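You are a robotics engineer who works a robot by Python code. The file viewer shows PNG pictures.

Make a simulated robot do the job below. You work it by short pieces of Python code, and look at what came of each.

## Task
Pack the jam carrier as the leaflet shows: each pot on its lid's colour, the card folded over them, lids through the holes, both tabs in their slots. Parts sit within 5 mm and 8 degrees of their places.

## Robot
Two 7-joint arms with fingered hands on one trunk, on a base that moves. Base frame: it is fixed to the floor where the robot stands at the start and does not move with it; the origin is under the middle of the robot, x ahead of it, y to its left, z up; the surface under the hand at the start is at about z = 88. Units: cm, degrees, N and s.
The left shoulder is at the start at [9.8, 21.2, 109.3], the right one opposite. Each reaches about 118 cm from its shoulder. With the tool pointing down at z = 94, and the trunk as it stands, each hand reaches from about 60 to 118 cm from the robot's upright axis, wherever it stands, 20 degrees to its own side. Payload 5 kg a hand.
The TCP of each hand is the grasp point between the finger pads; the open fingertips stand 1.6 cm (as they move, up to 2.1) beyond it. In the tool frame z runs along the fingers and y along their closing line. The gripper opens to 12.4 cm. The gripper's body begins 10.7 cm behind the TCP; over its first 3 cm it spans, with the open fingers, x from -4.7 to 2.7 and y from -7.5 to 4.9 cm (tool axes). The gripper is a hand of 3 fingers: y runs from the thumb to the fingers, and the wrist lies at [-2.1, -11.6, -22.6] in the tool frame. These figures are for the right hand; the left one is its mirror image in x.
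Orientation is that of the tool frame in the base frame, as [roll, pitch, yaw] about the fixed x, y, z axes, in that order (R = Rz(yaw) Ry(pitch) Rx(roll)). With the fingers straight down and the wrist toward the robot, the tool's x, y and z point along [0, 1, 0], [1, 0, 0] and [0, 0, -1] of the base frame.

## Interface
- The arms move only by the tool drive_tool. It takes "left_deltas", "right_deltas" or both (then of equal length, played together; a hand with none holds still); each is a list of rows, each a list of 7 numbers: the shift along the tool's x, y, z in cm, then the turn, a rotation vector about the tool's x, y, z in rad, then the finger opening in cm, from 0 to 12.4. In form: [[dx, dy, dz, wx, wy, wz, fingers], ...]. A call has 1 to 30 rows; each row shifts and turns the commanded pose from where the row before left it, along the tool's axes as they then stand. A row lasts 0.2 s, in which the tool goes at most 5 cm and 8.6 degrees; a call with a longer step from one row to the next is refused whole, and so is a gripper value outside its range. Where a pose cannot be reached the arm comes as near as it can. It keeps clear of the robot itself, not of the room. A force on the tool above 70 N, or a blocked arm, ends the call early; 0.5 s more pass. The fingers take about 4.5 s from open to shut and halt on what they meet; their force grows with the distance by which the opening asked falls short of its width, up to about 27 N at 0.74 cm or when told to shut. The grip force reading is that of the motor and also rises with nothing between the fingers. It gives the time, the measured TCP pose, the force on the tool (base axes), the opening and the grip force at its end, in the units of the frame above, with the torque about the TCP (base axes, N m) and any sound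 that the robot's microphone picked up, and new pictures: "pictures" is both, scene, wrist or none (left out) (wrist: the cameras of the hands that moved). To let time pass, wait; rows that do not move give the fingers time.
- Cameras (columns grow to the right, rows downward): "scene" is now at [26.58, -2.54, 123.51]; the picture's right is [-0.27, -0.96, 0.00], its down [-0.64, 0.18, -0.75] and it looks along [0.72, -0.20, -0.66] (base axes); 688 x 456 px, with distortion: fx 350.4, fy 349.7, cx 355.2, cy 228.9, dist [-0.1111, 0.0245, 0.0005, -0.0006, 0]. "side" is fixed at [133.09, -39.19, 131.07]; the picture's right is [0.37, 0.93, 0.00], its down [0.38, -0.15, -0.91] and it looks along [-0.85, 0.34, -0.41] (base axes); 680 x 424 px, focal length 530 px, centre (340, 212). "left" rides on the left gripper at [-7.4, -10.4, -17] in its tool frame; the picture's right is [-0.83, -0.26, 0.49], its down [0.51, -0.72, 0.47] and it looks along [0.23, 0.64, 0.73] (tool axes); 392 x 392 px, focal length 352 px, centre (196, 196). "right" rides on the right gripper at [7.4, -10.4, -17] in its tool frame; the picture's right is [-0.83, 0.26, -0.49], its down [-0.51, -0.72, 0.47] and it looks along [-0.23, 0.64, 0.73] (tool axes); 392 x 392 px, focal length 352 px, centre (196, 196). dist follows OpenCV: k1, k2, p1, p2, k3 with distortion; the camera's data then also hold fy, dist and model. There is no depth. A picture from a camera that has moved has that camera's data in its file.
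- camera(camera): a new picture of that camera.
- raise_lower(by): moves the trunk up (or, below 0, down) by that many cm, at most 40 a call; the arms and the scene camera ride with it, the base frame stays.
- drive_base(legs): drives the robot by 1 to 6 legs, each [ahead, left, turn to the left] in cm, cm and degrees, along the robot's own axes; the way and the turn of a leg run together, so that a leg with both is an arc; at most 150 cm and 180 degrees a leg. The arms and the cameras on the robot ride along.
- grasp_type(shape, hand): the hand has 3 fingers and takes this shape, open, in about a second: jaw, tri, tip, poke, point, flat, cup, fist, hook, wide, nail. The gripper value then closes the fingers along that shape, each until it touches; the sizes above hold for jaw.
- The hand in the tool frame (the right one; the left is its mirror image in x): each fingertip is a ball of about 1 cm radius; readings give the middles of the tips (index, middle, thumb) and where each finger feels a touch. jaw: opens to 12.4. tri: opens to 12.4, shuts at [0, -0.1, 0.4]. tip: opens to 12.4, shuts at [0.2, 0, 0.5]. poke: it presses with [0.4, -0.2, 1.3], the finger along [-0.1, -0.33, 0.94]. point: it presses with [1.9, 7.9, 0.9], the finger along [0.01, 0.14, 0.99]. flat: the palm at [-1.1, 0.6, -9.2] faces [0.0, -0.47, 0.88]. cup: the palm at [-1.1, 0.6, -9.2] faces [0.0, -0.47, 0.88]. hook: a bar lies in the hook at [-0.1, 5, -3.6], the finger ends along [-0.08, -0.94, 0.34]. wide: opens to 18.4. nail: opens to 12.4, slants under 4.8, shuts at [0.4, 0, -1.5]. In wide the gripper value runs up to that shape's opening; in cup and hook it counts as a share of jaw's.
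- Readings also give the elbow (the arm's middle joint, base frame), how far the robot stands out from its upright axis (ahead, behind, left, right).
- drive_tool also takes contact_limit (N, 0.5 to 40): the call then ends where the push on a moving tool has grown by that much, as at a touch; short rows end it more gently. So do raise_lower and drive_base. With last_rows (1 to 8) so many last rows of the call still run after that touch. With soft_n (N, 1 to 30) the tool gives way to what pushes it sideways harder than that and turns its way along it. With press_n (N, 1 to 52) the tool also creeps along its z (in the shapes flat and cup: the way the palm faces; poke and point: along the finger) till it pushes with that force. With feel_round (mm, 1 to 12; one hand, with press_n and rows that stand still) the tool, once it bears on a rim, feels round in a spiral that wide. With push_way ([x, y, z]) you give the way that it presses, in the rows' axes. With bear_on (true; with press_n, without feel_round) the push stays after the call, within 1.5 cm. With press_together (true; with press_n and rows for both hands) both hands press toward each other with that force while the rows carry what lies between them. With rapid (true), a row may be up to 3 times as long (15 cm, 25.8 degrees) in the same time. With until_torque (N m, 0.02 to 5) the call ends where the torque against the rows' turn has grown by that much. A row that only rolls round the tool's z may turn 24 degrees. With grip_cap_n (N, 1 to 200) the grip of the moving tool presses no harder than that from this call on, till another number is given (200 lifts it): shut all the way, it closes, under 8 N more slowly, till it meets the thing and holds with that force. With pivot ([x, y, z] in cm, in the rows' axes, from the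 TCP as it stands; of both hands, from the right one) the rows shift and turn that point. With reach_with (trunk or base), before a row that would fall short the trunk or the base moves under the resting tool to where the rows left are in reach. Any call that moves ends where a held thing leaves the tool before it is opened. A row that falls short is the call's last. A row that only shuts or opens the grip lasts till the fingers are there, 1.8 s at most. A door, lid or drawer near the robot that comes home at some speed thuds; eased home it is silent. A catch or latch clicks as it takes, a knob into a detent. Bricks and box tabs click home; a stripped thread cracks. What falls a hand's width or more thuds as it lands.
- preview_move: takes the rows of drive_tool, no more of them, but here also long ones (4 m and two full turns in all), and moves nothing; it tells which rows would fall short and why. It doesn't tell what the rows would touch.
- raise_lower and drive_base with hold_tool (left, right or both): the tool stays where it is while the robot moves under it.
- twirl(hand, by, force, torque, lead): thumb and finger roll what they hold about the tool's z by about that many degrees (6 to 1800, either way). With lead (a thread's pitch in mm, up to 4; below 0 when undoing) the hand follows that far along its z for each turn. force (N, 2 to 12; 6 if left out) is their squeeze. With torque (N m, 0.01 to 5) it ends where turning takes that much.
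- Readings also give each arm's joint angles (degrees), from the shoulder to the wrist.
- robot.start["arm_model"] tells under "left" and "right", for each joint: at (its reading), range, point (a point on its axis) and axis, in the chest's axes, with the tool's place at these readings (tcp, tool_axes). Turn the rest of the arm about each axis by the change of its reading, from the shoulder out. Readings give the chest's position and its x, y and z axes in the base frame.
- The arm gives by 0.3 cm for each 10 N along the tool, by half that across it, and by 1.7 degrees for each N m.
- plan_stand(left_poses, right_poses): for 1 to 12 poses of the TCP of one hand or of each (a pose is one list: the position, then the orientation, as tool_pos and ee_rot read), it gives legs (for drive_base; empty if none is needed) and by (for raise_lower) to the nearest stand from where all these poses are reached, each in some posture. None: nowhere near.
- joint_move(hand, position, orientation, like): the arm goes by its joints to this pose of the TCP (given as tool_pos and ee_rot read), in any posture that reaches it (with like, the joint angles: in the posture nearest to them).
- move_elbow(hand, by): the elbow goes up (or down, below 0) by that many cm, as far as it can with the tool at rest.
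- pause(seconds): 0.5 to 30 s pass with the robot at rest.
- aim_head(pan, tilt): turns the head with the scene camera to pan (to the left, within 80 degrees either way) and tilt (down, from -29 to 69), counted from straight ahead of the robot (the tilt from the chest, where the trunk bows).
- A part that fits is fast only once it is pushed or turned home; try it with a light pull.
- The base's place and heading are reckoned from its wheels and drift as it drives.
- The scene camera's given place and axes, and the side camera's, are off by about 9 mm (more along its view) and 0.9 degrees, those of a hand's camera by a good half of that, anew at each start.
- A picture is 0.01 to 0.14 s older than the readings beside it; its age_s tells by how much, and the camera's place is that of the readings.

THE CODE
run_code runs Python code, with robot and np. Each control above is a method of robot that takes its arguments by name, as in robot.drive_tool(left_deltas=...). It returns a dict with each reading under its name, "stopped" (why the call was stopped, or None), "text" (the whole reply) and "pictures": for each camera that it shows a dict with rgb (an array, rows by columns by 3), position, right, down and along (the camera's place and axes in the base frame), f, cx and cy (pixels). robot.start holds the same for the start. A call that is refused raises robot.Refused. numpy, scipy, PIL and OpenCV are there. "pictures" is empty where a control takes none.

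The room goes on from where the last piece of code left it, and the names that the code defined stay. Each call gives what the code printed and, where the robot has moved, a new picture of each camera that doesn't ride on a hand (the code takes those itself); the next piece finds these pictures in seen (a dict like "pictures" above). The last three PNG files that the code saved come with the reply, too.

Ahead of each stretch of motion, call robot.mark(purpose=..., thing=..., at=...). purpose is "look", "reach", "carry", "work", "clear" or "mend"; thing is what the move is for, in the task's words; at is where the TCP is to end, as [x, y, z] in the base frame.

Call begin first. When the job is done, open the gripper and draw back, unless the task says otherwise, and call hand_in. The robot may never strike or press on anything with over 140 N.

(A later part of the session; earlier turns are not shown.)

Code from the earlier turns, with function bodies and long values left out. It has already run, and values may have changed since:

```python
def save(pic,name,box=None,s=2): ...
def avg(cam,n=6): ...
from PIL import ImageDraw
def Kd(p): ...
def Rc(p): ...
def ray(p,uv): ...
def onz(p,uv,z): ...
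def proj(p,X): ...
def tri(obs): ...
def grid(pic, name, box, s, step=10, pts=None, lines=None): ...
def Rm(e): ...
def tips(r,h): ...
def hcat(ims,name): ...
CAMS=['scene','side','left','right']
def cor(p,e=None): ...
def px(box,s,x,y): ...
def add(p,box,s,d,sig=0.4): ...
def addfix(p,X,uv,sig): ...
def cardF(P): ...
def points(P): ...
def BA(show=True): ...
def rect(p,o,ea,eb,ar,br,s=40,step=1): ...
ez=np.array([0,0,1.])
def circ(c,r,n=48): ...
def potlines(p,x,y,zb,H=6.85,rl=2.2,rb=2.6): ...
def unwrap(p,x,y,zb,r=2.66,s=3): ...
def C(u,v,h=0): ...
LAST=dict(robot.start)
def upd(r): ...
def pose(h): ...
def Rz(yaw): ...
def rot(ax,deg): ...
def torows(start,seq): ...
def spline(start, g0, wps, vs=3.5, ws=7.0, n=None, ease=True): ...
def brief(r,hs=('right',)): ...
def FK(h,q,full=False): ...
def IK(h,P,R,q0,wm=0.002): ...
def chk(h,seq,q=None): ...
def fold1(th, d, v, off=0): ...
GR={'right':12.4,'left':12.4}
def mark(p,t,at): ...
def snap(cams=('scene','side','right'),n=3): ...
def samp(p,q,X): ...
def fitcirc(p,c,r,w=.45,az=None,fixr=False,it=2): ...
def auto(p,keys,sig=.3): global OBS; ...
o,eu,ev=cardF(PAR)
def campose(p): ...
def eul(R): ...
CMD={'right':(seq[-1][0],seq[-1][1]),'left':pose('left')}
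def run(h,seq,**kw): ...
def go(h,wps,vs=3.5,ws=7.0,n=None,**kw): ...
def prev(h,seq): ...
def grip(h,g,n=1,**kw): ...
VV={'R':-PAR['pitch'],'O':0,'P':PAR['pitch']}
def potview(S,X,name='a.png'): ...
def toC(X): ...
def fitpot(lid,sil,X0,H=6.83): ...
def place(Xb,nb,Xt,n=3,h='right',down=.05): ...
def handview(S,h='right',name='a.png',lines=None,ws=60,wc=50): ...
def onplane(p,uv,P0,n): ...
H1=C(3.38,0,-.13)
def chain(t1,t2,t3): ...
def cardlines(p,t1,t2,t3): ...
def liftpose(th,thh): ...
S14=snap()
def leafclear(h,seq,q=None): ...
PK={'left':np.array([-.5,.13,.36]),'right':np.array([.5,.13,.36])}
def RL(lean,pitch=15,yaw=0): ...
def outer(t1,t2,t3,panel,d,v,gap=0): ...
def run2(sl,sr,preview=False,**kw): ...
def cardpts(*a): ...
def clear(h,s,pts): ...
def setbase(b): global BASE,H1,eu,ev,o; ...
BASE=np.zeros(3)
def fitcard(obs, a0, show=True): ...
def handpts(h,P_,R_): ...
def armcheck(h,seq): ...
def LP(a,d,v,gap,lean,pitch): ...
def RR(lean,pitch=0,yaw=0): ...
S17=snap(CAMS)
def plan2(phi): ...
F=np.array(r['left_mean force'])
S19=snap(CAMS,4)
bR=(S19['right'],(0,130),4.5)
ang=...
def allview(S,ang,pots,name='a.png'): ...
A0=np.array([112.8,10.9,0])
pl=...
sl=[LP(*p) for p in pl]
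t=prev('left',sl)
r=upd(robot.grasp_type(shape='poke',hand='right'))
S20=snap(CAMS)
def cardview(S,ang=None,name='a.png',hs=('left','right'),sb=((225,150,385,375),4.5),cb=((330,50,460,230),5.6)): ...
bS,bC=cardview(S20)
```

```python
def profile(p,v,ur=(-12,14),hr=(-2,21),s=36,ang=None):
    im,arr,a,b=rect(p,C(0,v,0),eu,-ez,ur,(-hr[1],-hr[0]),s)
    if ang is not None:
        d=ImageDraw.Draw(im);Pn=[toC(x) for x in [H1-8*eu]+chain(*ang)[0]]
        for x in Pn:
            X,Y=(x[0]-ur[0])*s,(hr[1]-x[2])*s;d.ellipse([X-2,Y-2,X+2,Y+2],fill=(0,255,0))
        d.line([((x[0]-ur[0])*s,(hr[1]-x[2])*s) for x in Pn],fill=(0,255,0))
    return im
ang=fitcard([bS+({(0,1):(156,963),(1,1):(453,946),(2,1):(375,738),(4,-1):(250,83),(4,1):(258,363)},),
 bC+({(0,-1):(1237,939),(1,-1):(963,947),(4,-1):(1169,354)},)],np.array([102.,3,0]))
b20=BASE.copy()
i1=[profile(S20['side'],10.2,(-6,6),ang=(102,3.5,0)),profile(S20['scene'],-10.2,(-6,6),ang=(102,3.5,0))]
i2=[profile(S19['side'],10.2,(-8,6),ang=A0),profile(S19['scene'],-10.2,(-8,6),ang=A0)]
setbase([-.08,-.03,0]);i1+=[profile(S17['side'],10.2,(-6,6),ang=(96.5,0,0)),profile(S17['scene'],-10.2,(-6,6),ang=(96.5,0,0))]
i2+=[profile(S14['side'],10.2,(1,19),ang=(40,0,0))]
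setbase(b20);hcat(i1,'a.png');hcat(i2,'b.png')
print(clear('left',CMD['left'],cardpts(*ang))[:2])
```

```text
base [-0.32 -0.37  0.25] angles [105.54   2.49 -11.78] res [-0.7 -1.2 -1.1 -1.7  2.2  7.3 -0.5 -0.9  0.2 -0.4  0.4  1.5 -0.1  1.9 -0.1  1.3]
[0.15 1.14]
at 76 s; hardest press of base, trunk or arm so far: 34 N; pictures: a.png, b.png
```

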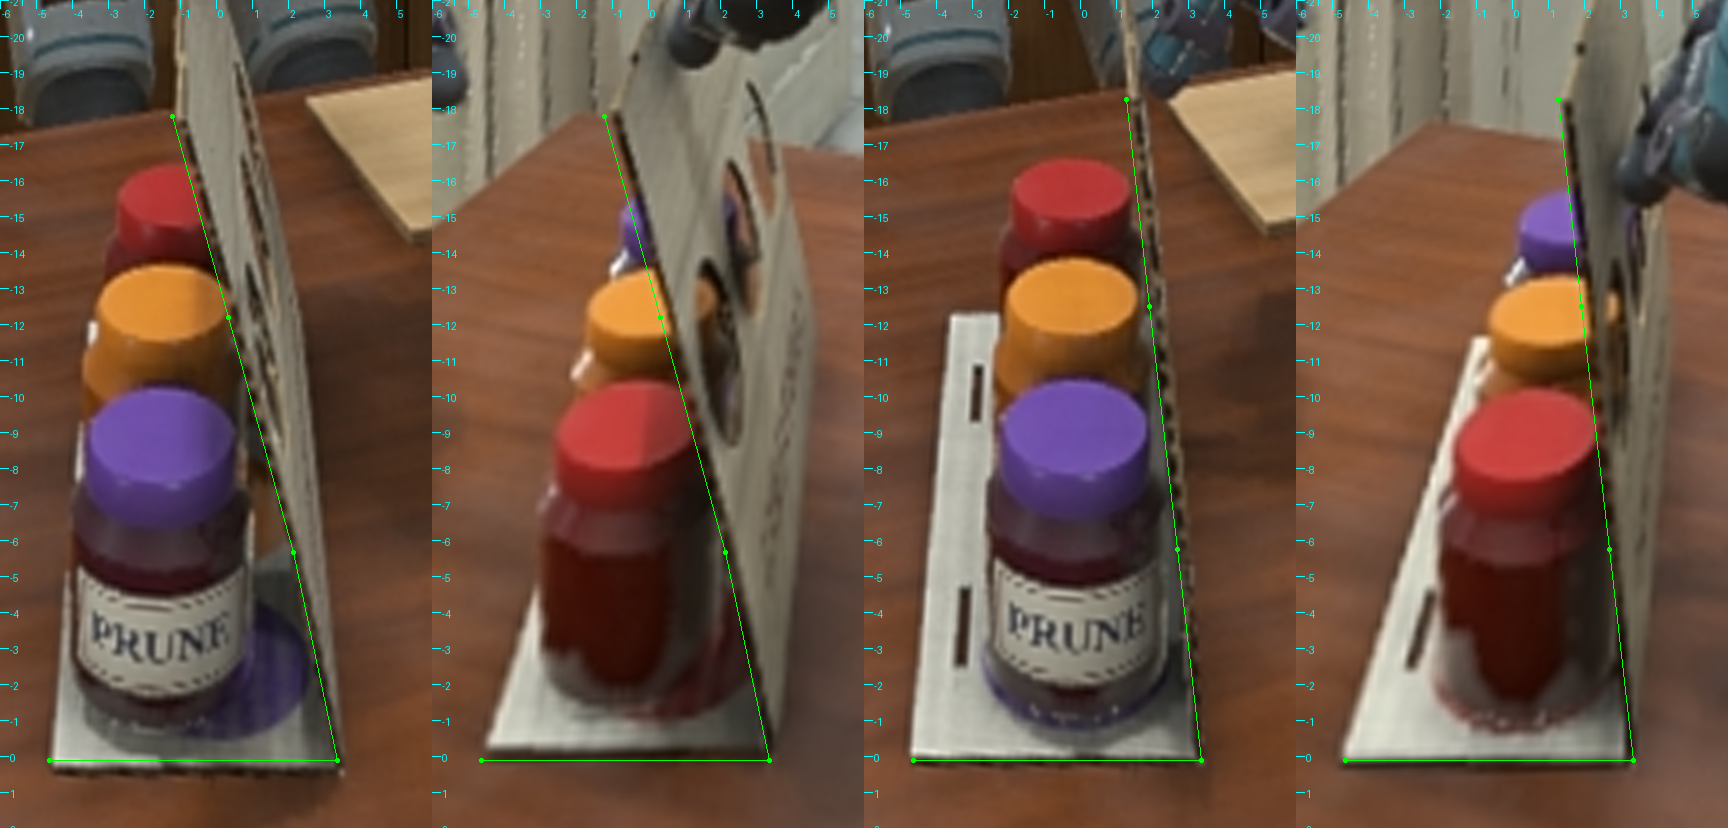

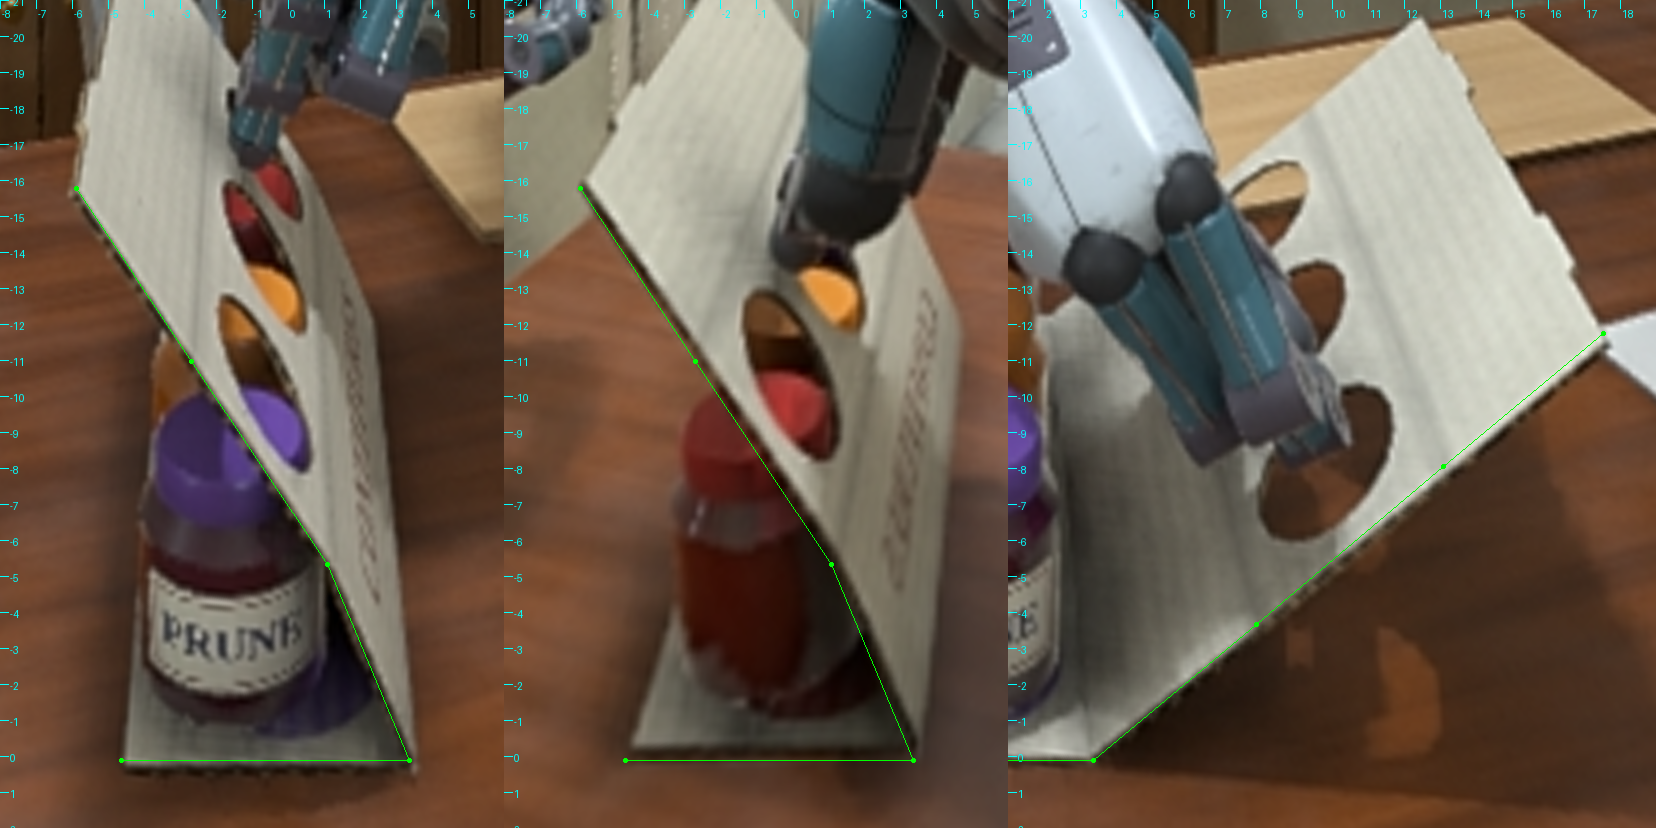

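```python
setbase([-.27,-.06,.3])
def potpts(pots):
    out=[]
    for X in pots:
        for h,r_ in[(6.75,0),(6.75,.8),(6.75,1.5),(6.75,2.2),(6.1,2.2),(5.4,2.2),(5,2.45),(4.7,2.68),(4,2.68),(3.3,2.68),(2.6,2.68),(1.9,2.68),(1.2,2.68),(.5,2.68)]: out+=list(circ(X+[0,0,h],r_,40))
    return np.array(out)
def inner(a,panel,d,v,gap=0):
    Pn,dd=chain(*a);n=np.cross(dd[panel],ev);return Pn[panel]+dd[panel]*d+v*ev-n*(1.1+gap)
def RP(X,lean,pitch=10,yaw=0):
    R=RR(lean,pitch,yaw);return (X-R@PK['right'],R,0)
pp=potpts([C(-1.67,VV[k]) for k in 'ROP']);A1=(102,2.5,0)
sr=spline(CMD['right'],0,[RP(C(-4,-2.6,10.8),38),RP(inner(A1,1,2.6,-3.4,.3),39)],vs=2.2)
print([(clear('right',s,pp).min().round(1),clear('right',s,cardpts(*A1)).min().round(1)) for s in sr]);n0=len(sr)
steps=[(100,104.5),(96,104.5),(91,104),(85,104),(79,103),(73,102),(67,101),(62,100),(58,100),(56,100),(56,100),(56,100),(56,100)]
sl=[(CMD['left'][0],CMD['left'][1],0)]*n0
for t1,ph in steps:
    a=(t1,ph-t1,0);sl.append(LP(a,11.5,-3.3,0,32,15));sr.append(RP(inner(a,1,2.6,-3.4),39-(104.5-ph)*1.6))
    print(a,clear('right',sr[-1],pp).min().round(1),clear('right',sr[-1],cardpts(*a))[1:].min().round(1),clear('left',sl[-1],cardpts(*a))[1:].min().round(1))
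armcheck('left',sl[n0:]);armcheck('right',sr);print(run2(sl,sr,True))
```

```text
[(np.float64(7.5), np.float64(8.1)), (np.float64(6.5), np.float64(7.2)), (np.float64(5.2), np.float64(5.9)), (np.float64(4.0), np.float64(4.6)), (np.float64(2.9), np.float64(3.2)), (np.float64(1.7), np.float64(1.8)), (np.float64(1.0), np.float64(0.9)), (np.float64(0.8), np.float64(0.4))]
(100, 4.5, 0) 1.1 0.5 1.3
(96, 8.5, 0) 1.3 0.5 1.3
(91, 13, 0) 1.5 0.5 1.3
(85, 19, 0) 1.5 0.5 1.3
(79, 24, 0) 1.5 0.5 1.2
(73, 29, 0) 1.5 0.5 1.2
(67, 34, 0) 1.6 0.4 1.2
(62, 38, 0) 1.6 0.4 1.2
(58, 42, 0) 1.6 0.4 1.2
(56, 44, 0) 1.5 0.4 1.2
(56, 44, 0) 1.5 0.4 1.2
(56, 44, 0) 1.5 0.4 1.2
(56, 44, 0) 1.5 0.4 1.2
left leaflet-hand, leaflet-forearm, elbow z, wrist z
 [[ 13.5  13.   12.4  11.8  11.   10.2   9.4   8.8   8.4   8.2   8.2   8.2   8.2]
 [ 12.9  12.7  12.6  12.4  12.   11.5  11.1  10.7  10.5  10.4  10.4  10.4  10.4]
 [125.4 125.2 125.1 124.9 124.6 124.3 124.  123.7 123.5 123.3 123.2 123.1 123. ]
 [120.3 120.3 120.4 120.3 120.3 120.2 120.  119.8 119.6 119.4 119.4 119.4 119.4]] [145.  32. -99. 116.  53. -49. 106.]
right leaflet-hand, leaflet-forearm, elbow z, wrist z
 [[ 35.7  34.7  33.3  31.9  30.5  29.2  28.3  27.9  27.4  27.   26.4  25.9  25.3  24.7  24.1  23.6  23.3  23.2  23.2  23.2  23.2]
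 [ 42.1  41.3  40.3  39.3  38.   36.7  35.7  35.2  34.8  34.4  33.7  33.1  32.1  31.1  30.1  29.2  28.9  28.7  28.7  28.7  28.7]
 [112.6 112.2 111.8 111.5 111.3 111.2 111.  110.9 111.  111.1 111.2 111.3 111.6 111.8 112.1 112.4 112.3 112.3 112.3 112.3 112.3]
 [119.4 118.4 116.8 115.  113.4 112.1 111.1 110.5 110.6 110.7 111.  110.9 111.3 111.6 111.8 111.9 111.7 111.6 111.6 111.6 111.6]] [ 134.   67.  -96.  131. -135.   60.  -72.]
every row is in reach
left fingertips at the last pose, as now bent (base frame): [[72.8, -16.3, 104.7], [72.0, -11.4, 108.6], [71.6, -13.5, 109.1]]
right fingertips at the last pose, as now bent (base frame): [[73.3, -17.2, 95.3], [70.1, -20.8, 98.9], [71.1, -18.3, 99.9]]
at 76 s; hardest press of base, trunk or arm so far: 34 N; pictures: scene, side
```

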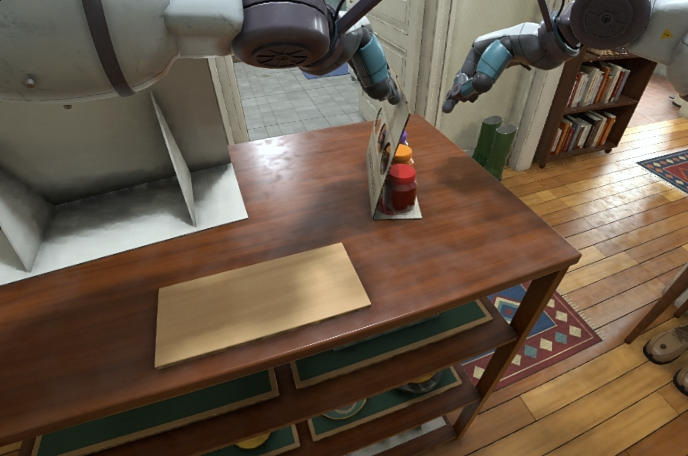

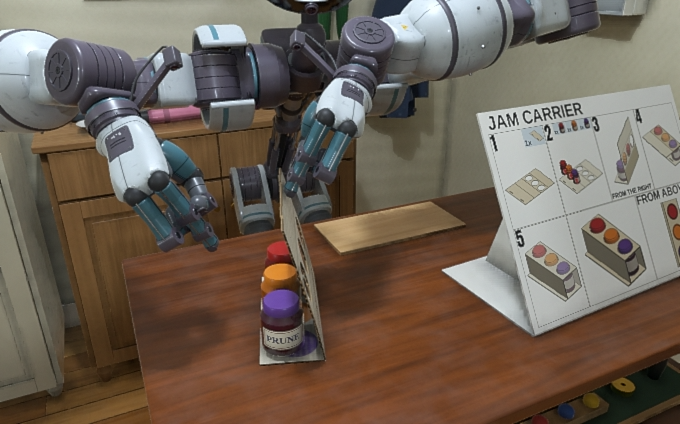

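```python
mark('mend','card',sr[-1][0])
k=n0+5
r=run2(sl[:k]+[sl[k-1]]*3,sr[:k]+[sr[k-1]]*3);brief(r,('left','right'))
S21=snap(CAMS);bS,bC=cardview(S21,(79,24,0))
```

```text
stopped None clock 78.9
left
  tool_pos=[71.98, -18.23, 105.67]
  ee_rot=[164.9, 32.0, 74.5]
  force=[0.2, 0.8, 1.3]
  mean force=[0.31, 1.64, 1.03]
  torque=[0.01, -0.01, 0.05]
  width=0.01
  grasp_force=0.1
  shape=poke
  fingertips=[[-0.34, 0.15, 0.46], [1.25, -0.36, -5.68], [-0.81, -0.4, -4.97]]
  touch=[[-0.96, 0.46, 1.27], None, None]
  joint angles=[148.0, 28.5, -100.6, 115.2, 53.1, -48.7, 109.6]
  elbow=[50.64, 40.79, 125.54]
right
  tool_pos=[71.83, -19.89, 96.33]
  ee_rot=[170.1, -36.6, 74.5]
  force=[-0.5, -3.3, 0.1]
  mean force=[-0.51, -3.26, 0.04]
  torque=[0.01, 0.02, -0.02]
  width=0.0
  grasp_force=0.1
  shape=poke
  fingertips=[[0.4, 0.08, 0.46], [-1.31, -0.41, -5.76], [0.88, -0.36, -4.99]]
  touch=[[1.01, 0.33, 1.08], None, None]
  joint angles=[135.2, 71.6, -97.7, 131.7, -135.4, 53.9, -71.2]
  elbow=[28.18, -65.64, 111.78]
left joints allow a turn about the tool's z of [360.0, -140.0]
right joints allow a turn about the tool's z of [290.0, -50.0]
trunk travel left (down, up) [-28.2, 28.1]
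robot x, y, heading [0.02, 0.09, 0.3]
chest position [8.13, -0.06, 110.62]
hardest press of base, trunk or arm so far 34 N
stops so far 1
at 79 s; hardest press of base, trunk or arm so far: 34 N; pictures: scene, side, a.png, w.png
```

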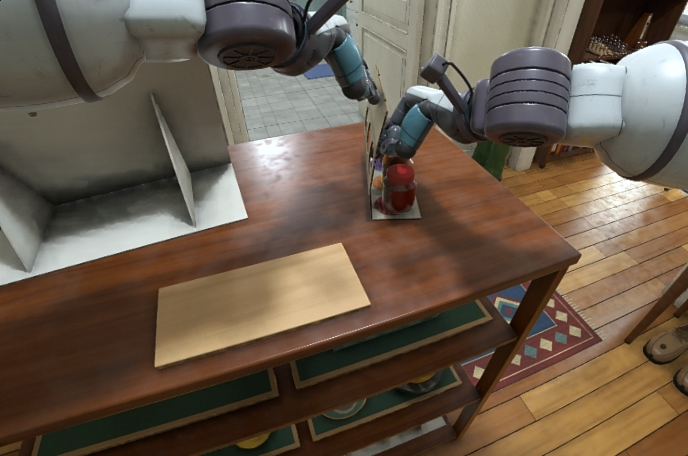

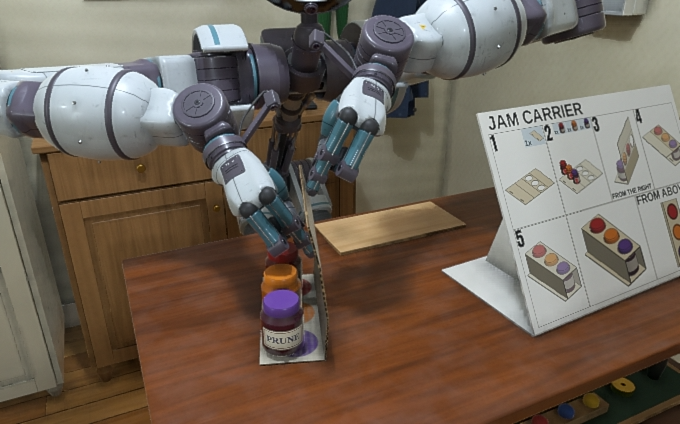

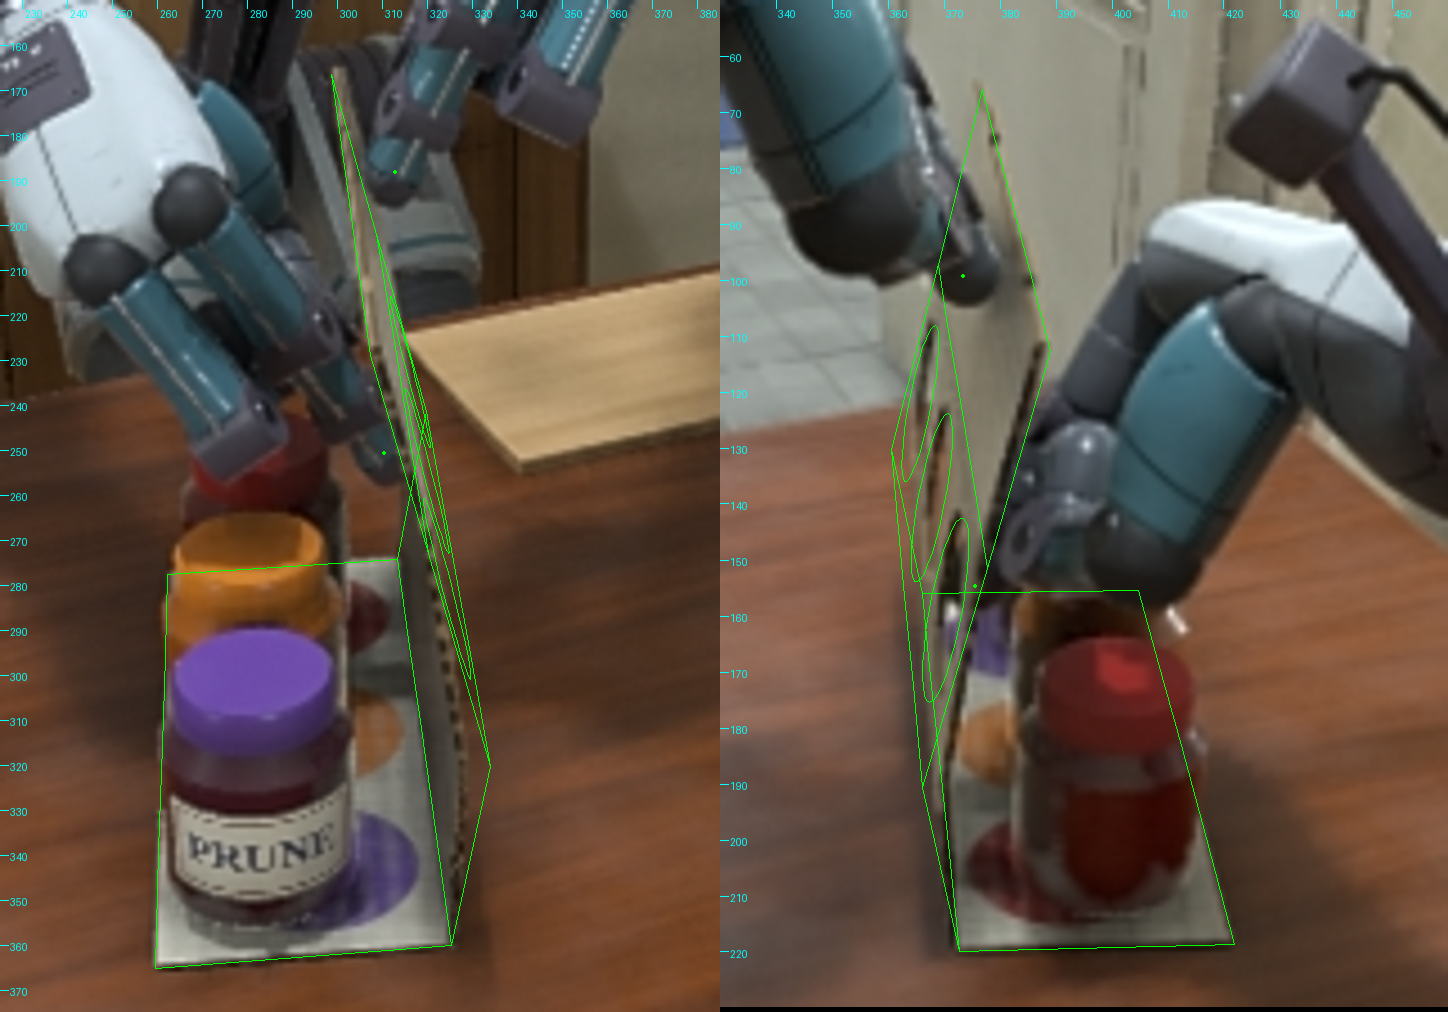

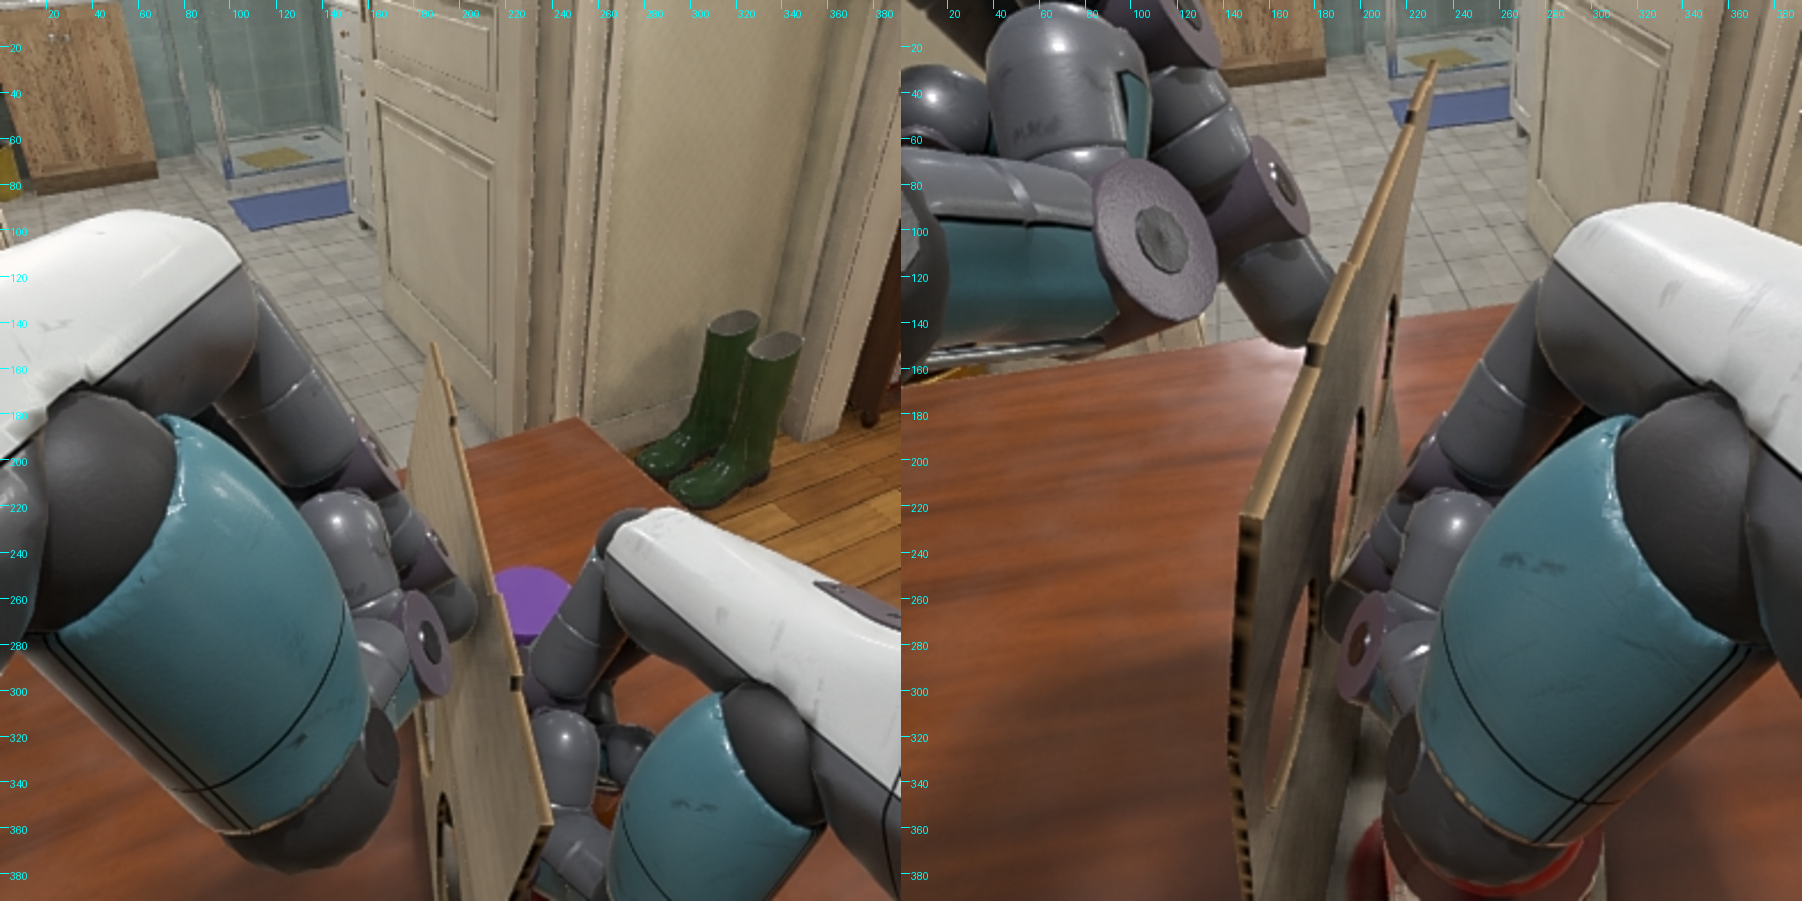

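```python
r=run2(sl[k:],sr[k:]);brief(r,('left','right'))
S22=snap(CAMS);bS,bC=cardview(S22,(56,44,0))
hcat([profile(S21['side'],10.2,(-2,8),ang=(86,10,7)),profile(S21['scene'],-10.2,(-2,8),ang=(86,10,7)),profile(S22['side'],10.2,(-2,10),ang=(56,44,0)),profile(S22['scene'],-10.2,(-2,10),ang=(56,44,0))],'b.png')
```

```text
stopped None clock 81.0
left
  tool_pos=[72.94, -15.5, 104.75]
  ee_rot=[165.0, 32.0, 74.7]
  force=[1.0, 2.9, 0.0]
  mean force=[0.9, 1.78, 0.01]
  torque=[-0.01, -0.01, 0.05]
  width=0.01
  grasp_force=0.1
  shape=poke
  fingertips=[[-0.53, 0.01, 0.33], [1.25, -0.36, -5.68], [-0.81, -0.4, -4.97]]
  touch=[[-0.85, 0.43, 1.41], None, None]
  joint angles=[147.6, 31.5, -101.6, 116.0, 52.9, -47.0, 107.8]
  elbow=[49.59, 43.0, 124.31]
right
  tool_pos=[72.2, -17.72, 95.64]
  ee_rot=[169.9, -31.8, 74.4]
  force=[-1.7, -4.7, 0.7]
  mean force=[-0.75, -4.77, 1.2]
  torque=[-0.02, 0.06, -0.03]
  width=0.0
  grasp_force=0.1
  shape=poke
  fingertips=[[0.42, 0.06, 0.4], [-1.31, -0.41, -5.76], [0.88, -0.36, -4.99]]
  touch=[[1.03, 0.2, 1.23], None, None]
  joint angles=[135.5, 66.7, -97.7, 131.3, -135.8, 60.3, -71.3]
  elbow=[31.83, -63.46, 112.7]
left joints allow a turn about the tool's z of [360.0, -140.0]
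right joints allow a turn about the tool's z of [290.0, -50.0]
trunk travel left (down, up) [-28.2, 28.1]
robot x, y, heading [0.02, 0.09, 0.3]
chest position [8.15, -0.05, 110.57]
hardest press of base, trunk or arm so far 34 N
stops so far 1
at 81 s; hardest press of base, trunk or arm so far: 34 N; pictures: scene, side, a.png, w.png, b.png
```

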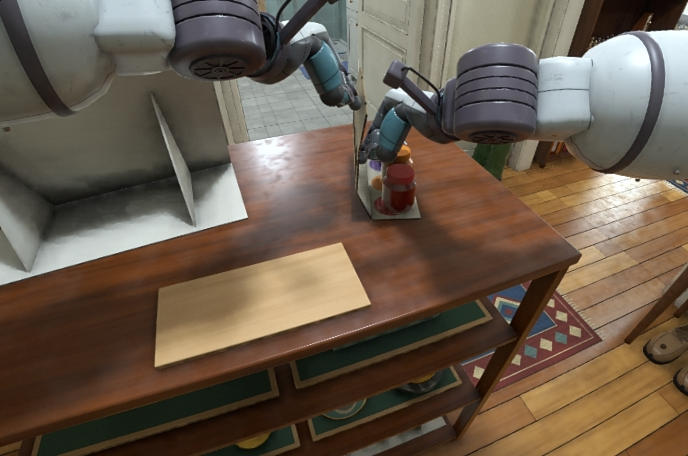

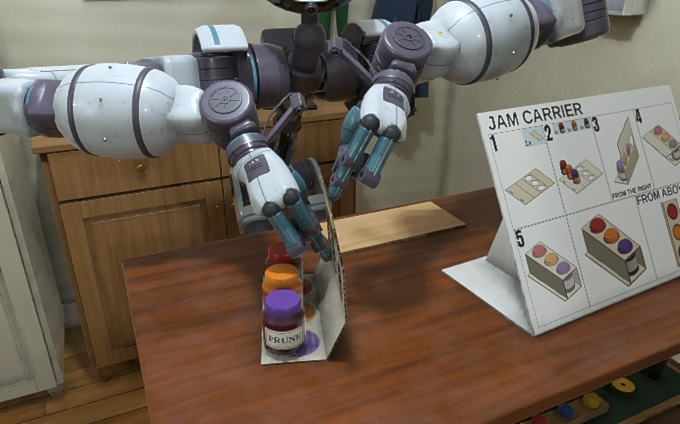

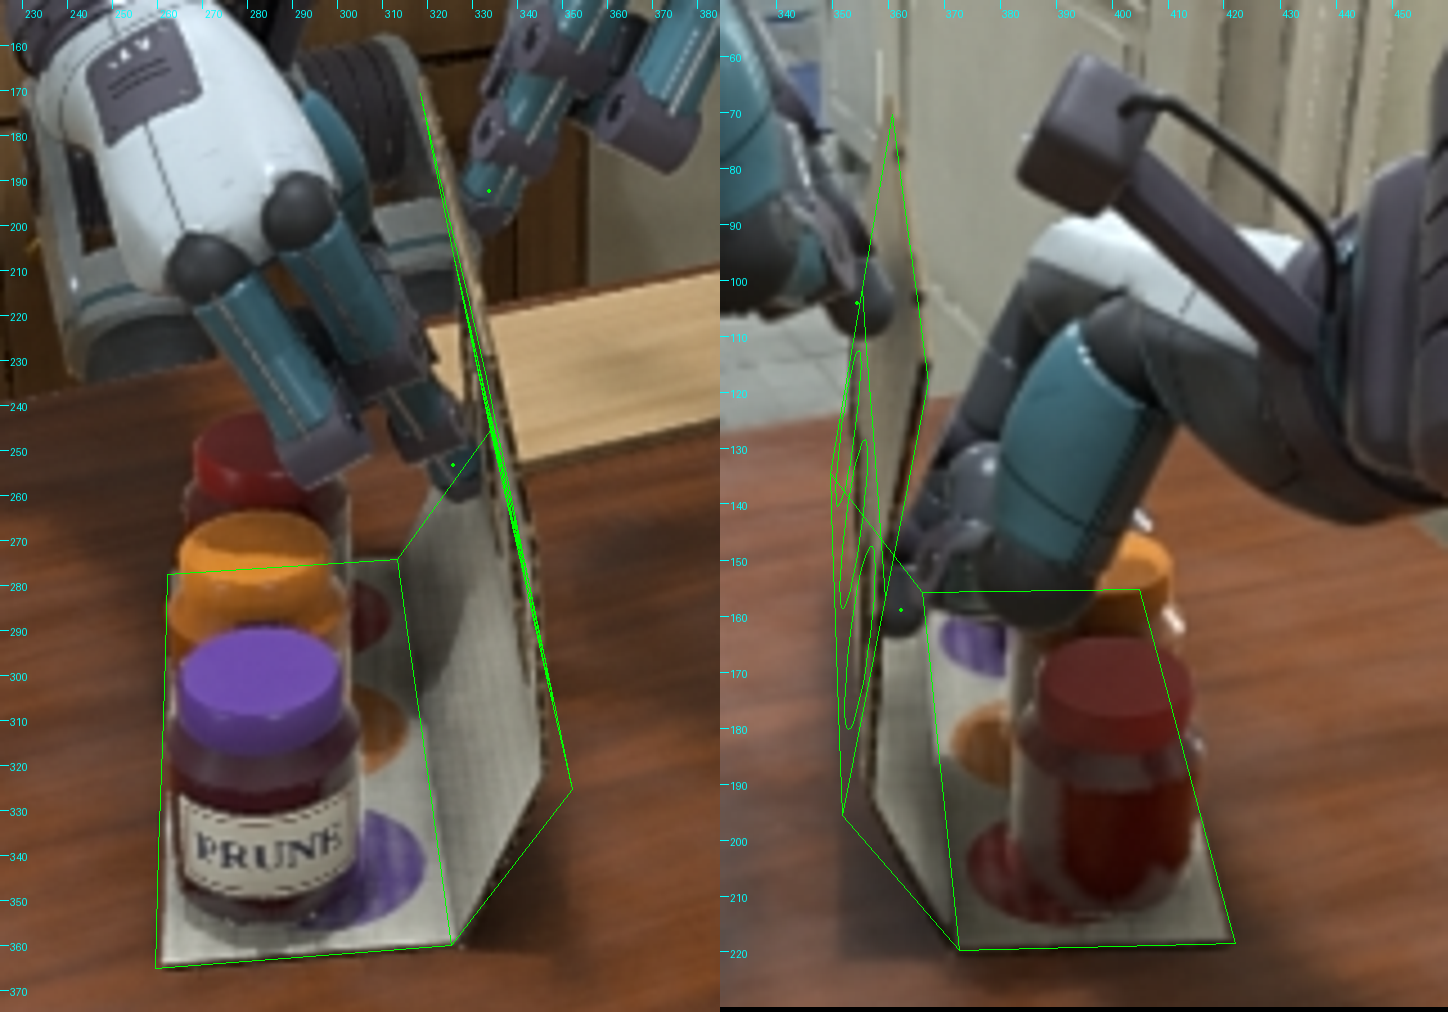

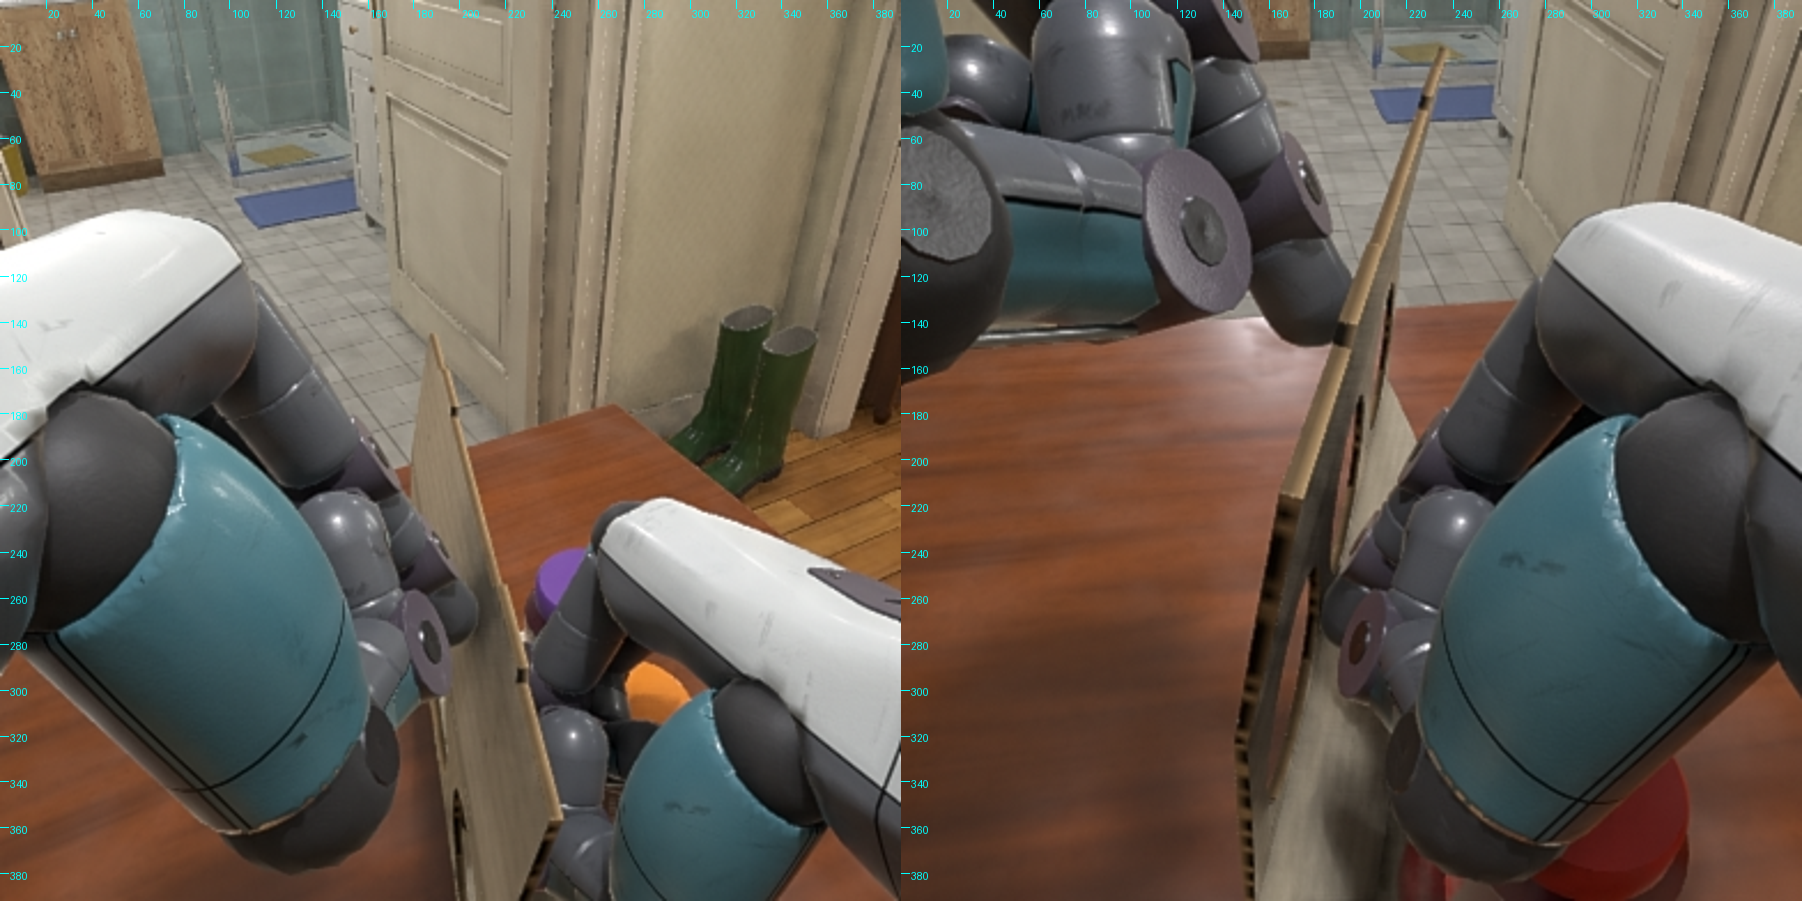

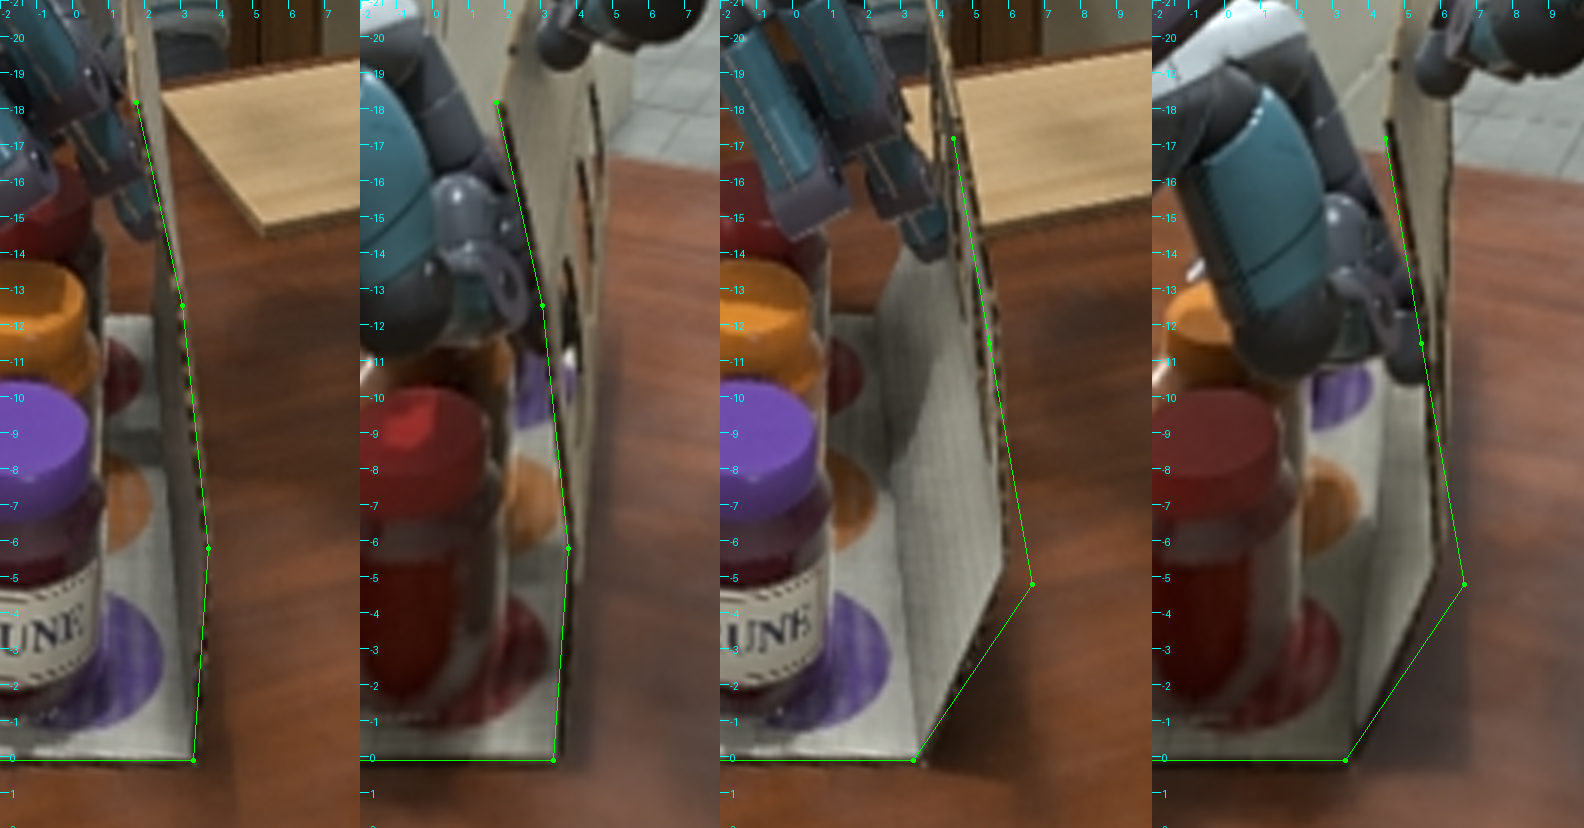

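```python
setbase([-.1,-.08,.55])
def LP3(a,d,v,gap,lean,pitch): 
    R=RL(lean,pitch);return (outer(*a,2,d,v,gap)-R@PK['left'],R,0)
plan=[((68,22,5),2.8,4.6,34),((69,20,3),3.9,4.6,37),((68,19,3),5.0,4.7,41),((66,19,7),5.4,4.7,45)]
for t in np.linspace(0,1,13)[1:]:
    plan.append(((66-23*t,19+3*t,7+(80-7)*t),5.4,4.7,45+(66-45)*min(1,t*1.15)))
sl=[];sr=[];pp=potpts([C(-1.67,VV[k]) for k in 'ROP'])
for a,d2,d3,lean in plan:
    sl.append(LP3(a,d3,-3.3,0,np.interp(a[2],[7,80],[32,26]),15));sr.append(RP(inner(a,1,d2,-3.4),lean))
    cp=cardpts(*a);print(np.array(a),clear('right',sr[-1],pp).min().round(1),clear('right',sr[-1],cp)[1:].min().round(1),clear('left',sl[-1],cp)[1:].min().round(1),toC(sl[-1][0]),toC(sr[-1][0]))
print(toC(CMD['left'][0]),toC(CMD['right'][0]))
armcheck('left',sl);armcheck('right',sr);print(run2(sl,sr,True))
```

```text
[68 22  5] 2.1 0.8 1.0 [ 6.9  -3.65 16.87] [ 3.89 -3.73  8.19]
[69 20  3] 3.0 1.0 0.9 [ 7.16 -3.65 16.86] [ 3.86 -3.73  9.32]
[68 19  3] 3.8 1.2 0.9 [ 7.66 -3.65 16.88] [ 4.15 -3.73 10.37]
[66 19  7] 3.9 1.3 1.0 [ 7.92 -3.65 16.82] [ 4.56 -3.73 10.67]
[64.08 19.25 13.08] 3.7 1.3 1.1 [ 7.93 -3.65 16.78] [ 4.9  -3.73 10.58]
[62.17 19.5  19.17] 3.6 1.4 1.2 [ 7.93 -3.65 16.7 ] [ 5.24 -3.73 10.49]
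[60.25 19.75 25.25] 3.4 1.4 1.3 [ 7.92 -3.65 16.58] [ 5.57 -3.73 10.38]
[58.33 20.   31.33] 3.2 1.4 1.4 [ 7.92 -3.65 16.42] [ 5.91 -3.73 10.26]
[56.42 20.25 37.42] 3.0 1.4 1.5 [ 7.91 -3.65 16.23] [ 6.24 -3.73 10.13]
[54.5 20.5 43.5] 2.9 1.3 1.5 [ 7.9  -3.65 15.99] [ 6.57 -3.73  9.99]
[52.58 20.75 49.58] 2.8 1.3 1.6 [ 7.89 -3.65 15.71] [ 6.89 -3.73  9.84]
[50.67 21.   55.67] 2.8 1.2 1.7 [ 7.88 -3.65 15.4 ] [ 7.22 -3.73  9.68]
[48.75 21.25 61.75] 2.7 1.1 1.8 [ 7.89 -3.65 15.05] [ 7.53 -3.73  9.51]
[46.83 21.5  67.83] 2.7 0.9 1.8 [ 7.9  -3.65 14.66] [ 7.85 -3.73  9.33]
[44.92 21.75 73.92] 2.6 0.7 1.9 [ 7.91 -3.65 14.24] [ 8.15 -3.73  9.16]
[43. 22. 80.] 2.4 0.5 1.9 [ 7.94 -3.65 13.78] [ 8.44 -3.73  8.98]
[ 6.22 -3.6  16.33] [ 4.39 -3.69  7.21]
left leaflet-hand, leaflet-forearm, elbow z, wrist z
 [[  7.6   7.3   6.8   6.6   6.6   6.7   6.8   6.9   7.    7.1   7.2   7.3   7.4   7.5   7.6   7.8]
 [ 10.4  10.3  10.2  10.1  10.1  10.2  10.2  10.2  10.2  10.3  10.2  10.2  10.2  10.2  10.2  10.1]
 [124.6 124.4 124.3 124.1 124.1 124.1 124.1 124.1 124.  123.9 123.8 123.7 123.6 123.4 123.2 123. ]
 [120.  119.9 120.  119.9 120.  120.  120.  119.9 119.8 119.7 119.5 119.3 119.  118.7 118.4 118. ]] [ 145.   32. -101.  117.   52.  -51.  103.]
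right leaflet-hand, leaflet-forearm, elbow z, wrist z
 [[ 23.5  23.2  22.6  22.1  21.8  21.6  21.3  21.   20.7  20.4  20.2  19.9  19.7  19.4  19.2  19. ]
 [ 29.7  30.5  31.1  31.6  31.8  31.9  32.1  32.2  32.3  32.5  32.6  32.7  32.9  33.   32.9  32.7]
 [112.6 112.4 112.1 111.6 111.2 110.8 110.4 110.  109.5 109.  108.5 107.9 107.2 106.4 105.8 105.3]
 [112.1 112.6 112.6 111.9 111.2 110.6 109.9 109.1 108.4 107.6 106.8 106.  105.2 104.4 103.9 103.7]] [ 113.   70.  -84.  131. -162.   38.  -37.]
every row is in reach
left fingertips at the last pose, as now bent (base frame): [[73.2, -14.6, 102.0], [72.3, -10.1, 106.4], [71.9, -12.2, 106.7]]
right fingertips at the last pose, as now bent (base frame): [[73.5, -13.1, 97.6], [70.5, -18.7, 98.4], [71.0, -17.2, 100.1]]
at 81 s; hardest press of base, trunk or arm so far: 34 N; pictures: scene, side
```

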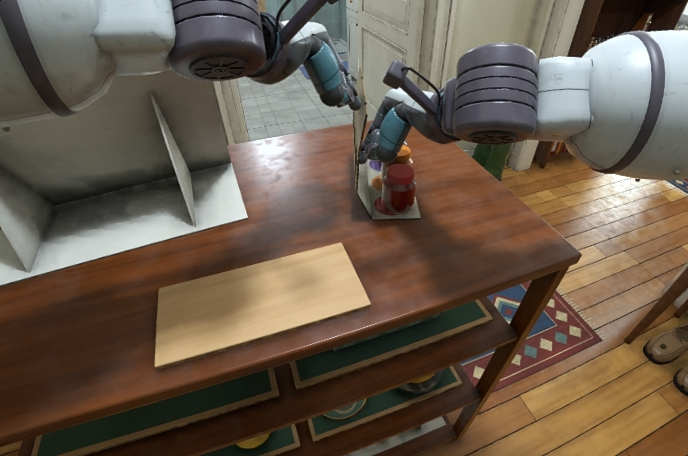

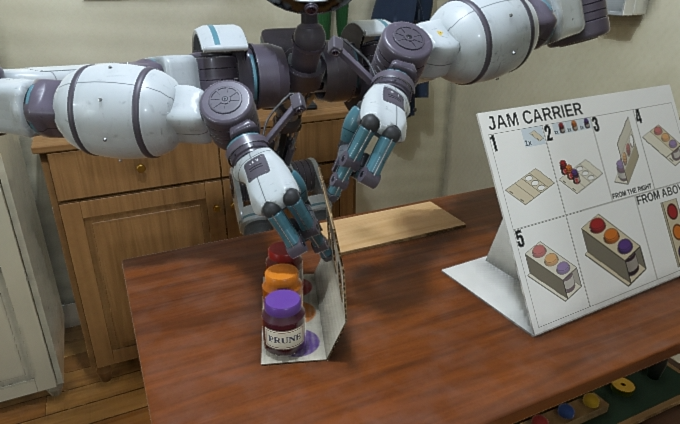

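```python
sr=[RP(inner(a,1,d2,-3.4),lean,np.interp(i,[0,15],[10,-2])) for i,(a,d2,d3,lean) in enumerate(plan)]
armcheck('right',sr);t=run2(sl,sr,True);print(t);assert t.startswith('every')
mark('work','card',sl[-1][0])
k=10
r=run2(sl[:k]+[sl[k-1]]*2,sr[:k]+[sr[k-1]]*2);brief(r,('left','right'))
S23=snap(CAMS);bS,bC=cardview(S23,plan[k-1][0],cb=((310,50,440,230),5.6))
hcat([profile(S23['side'],10.2,(-5,13),ang=plan[k-1][0]),profile(S23['scene'],-10.2,(-5,13),ang=plan[k-1][0])],'b.png')
```

```text
right leaflet-hand, leaflet-forearm, elbow z, wrist z
 [[ 23.5  23.2  22.6  22.1  21.8  21.6  21.3  21.   20.7  20.4  20.2  19.9  19.7  19.4  19.2  19. ]
 [ 29.7  30.5  31.2  31.7  31.9  32.1  32.3  32.5  32.7  32.9  33.   33.2  33.5  33.7  33.6  33.5]
 [112.6 112.5 112.2 111.8 111.5 111.2 110.9 110.6 110.2 109.9 109.5 109.1 108.7 108.2 108.  108.1]
 [112.1 112.7 112.9 112.3 111.8 111.2 110.6 110.  109.3 108.6 107.8 107.1 106.2 105.4 104.9 104.8]] [ 122.   71.  -92.  125. -138.   23.  -56.]
every row is in reach
left fingertips at the last pose, as now bent (base frame): [[73.2, -14.6, 102.0], [72.3, -10.1, 106.4], [71.9, -12.2, 106.7]]
right fingertips at the last pose, as now bent (base frame): [[73.5, -13.1, 97.6], [71.6, -19.2, 98.4], [72.0, -17.7, 100.2]]
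stopped None clock 83.9
left
  tool_pos=[73.22, -13.93, 104.5]
  ee_rot=[164.7, 29.2, 74.3]
  force=[0.5, 4.5, 1.4]
  mean force=[-0.27, 4.69, 2.11]
  torque=[0.02, -0.02, -0.01]
  width=0.01
  grasp_force=0.0
  shape=poke
  fingertips=[[-0.45, 0.01, 0.36], [1.25, -0.36, -5.68], [-0.77, -0.45, -5.05]]
  touch=[[-0.87, 0.46, 1.41], None, None]
  joint angles=[148.9, 32.5, -102.9, 116.3, 54.2, -47.2, 104.7]
  elbow=[49.02, 44.09, 125.15]
right
  tool_pos=[72.66, -15.69, 98.27]
  ee_rot=[177.9, -57.1, 73.7]
  force=[-0.2, -6.2, -0.9]
  mean force=[-0.04, -6.45, 0.04]
  torque=[0.0, 0.01, -0.1]
  width=0.0
  grasp_force=0.0
  shape=poke
  fingertips=[[0.48, 0.23, 0.38], [-1.31, -0.41, -5.76], [0.88, -0.56, -4.99]]
  touch=[[0.82, 0.76, 1.49], None, None]
  joint angles=[128.8, 72.3, -94.5, 128.2, -135.6, 34.2, -60.6]
  elbow=[27.73, -65.84, 110.1]
left joints allow a turn about the tool's z of [360.0, -110.0]
right joints allow a turn about the tool's z of [360.0, -160.0]
trunk travel left (down, up) [-28.2, 28.1]
robot x, y, heading [0.02, 0.09, 0.3]
chest position [8.14, -0.05, 110.59]
hardest press of base, trunk or arm so far 34 N
stops so far 1
at 84 s; hardest press of base, trunk or arm so far: 34 N; pictures: scene, side, a.png, w.png, b.png
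```

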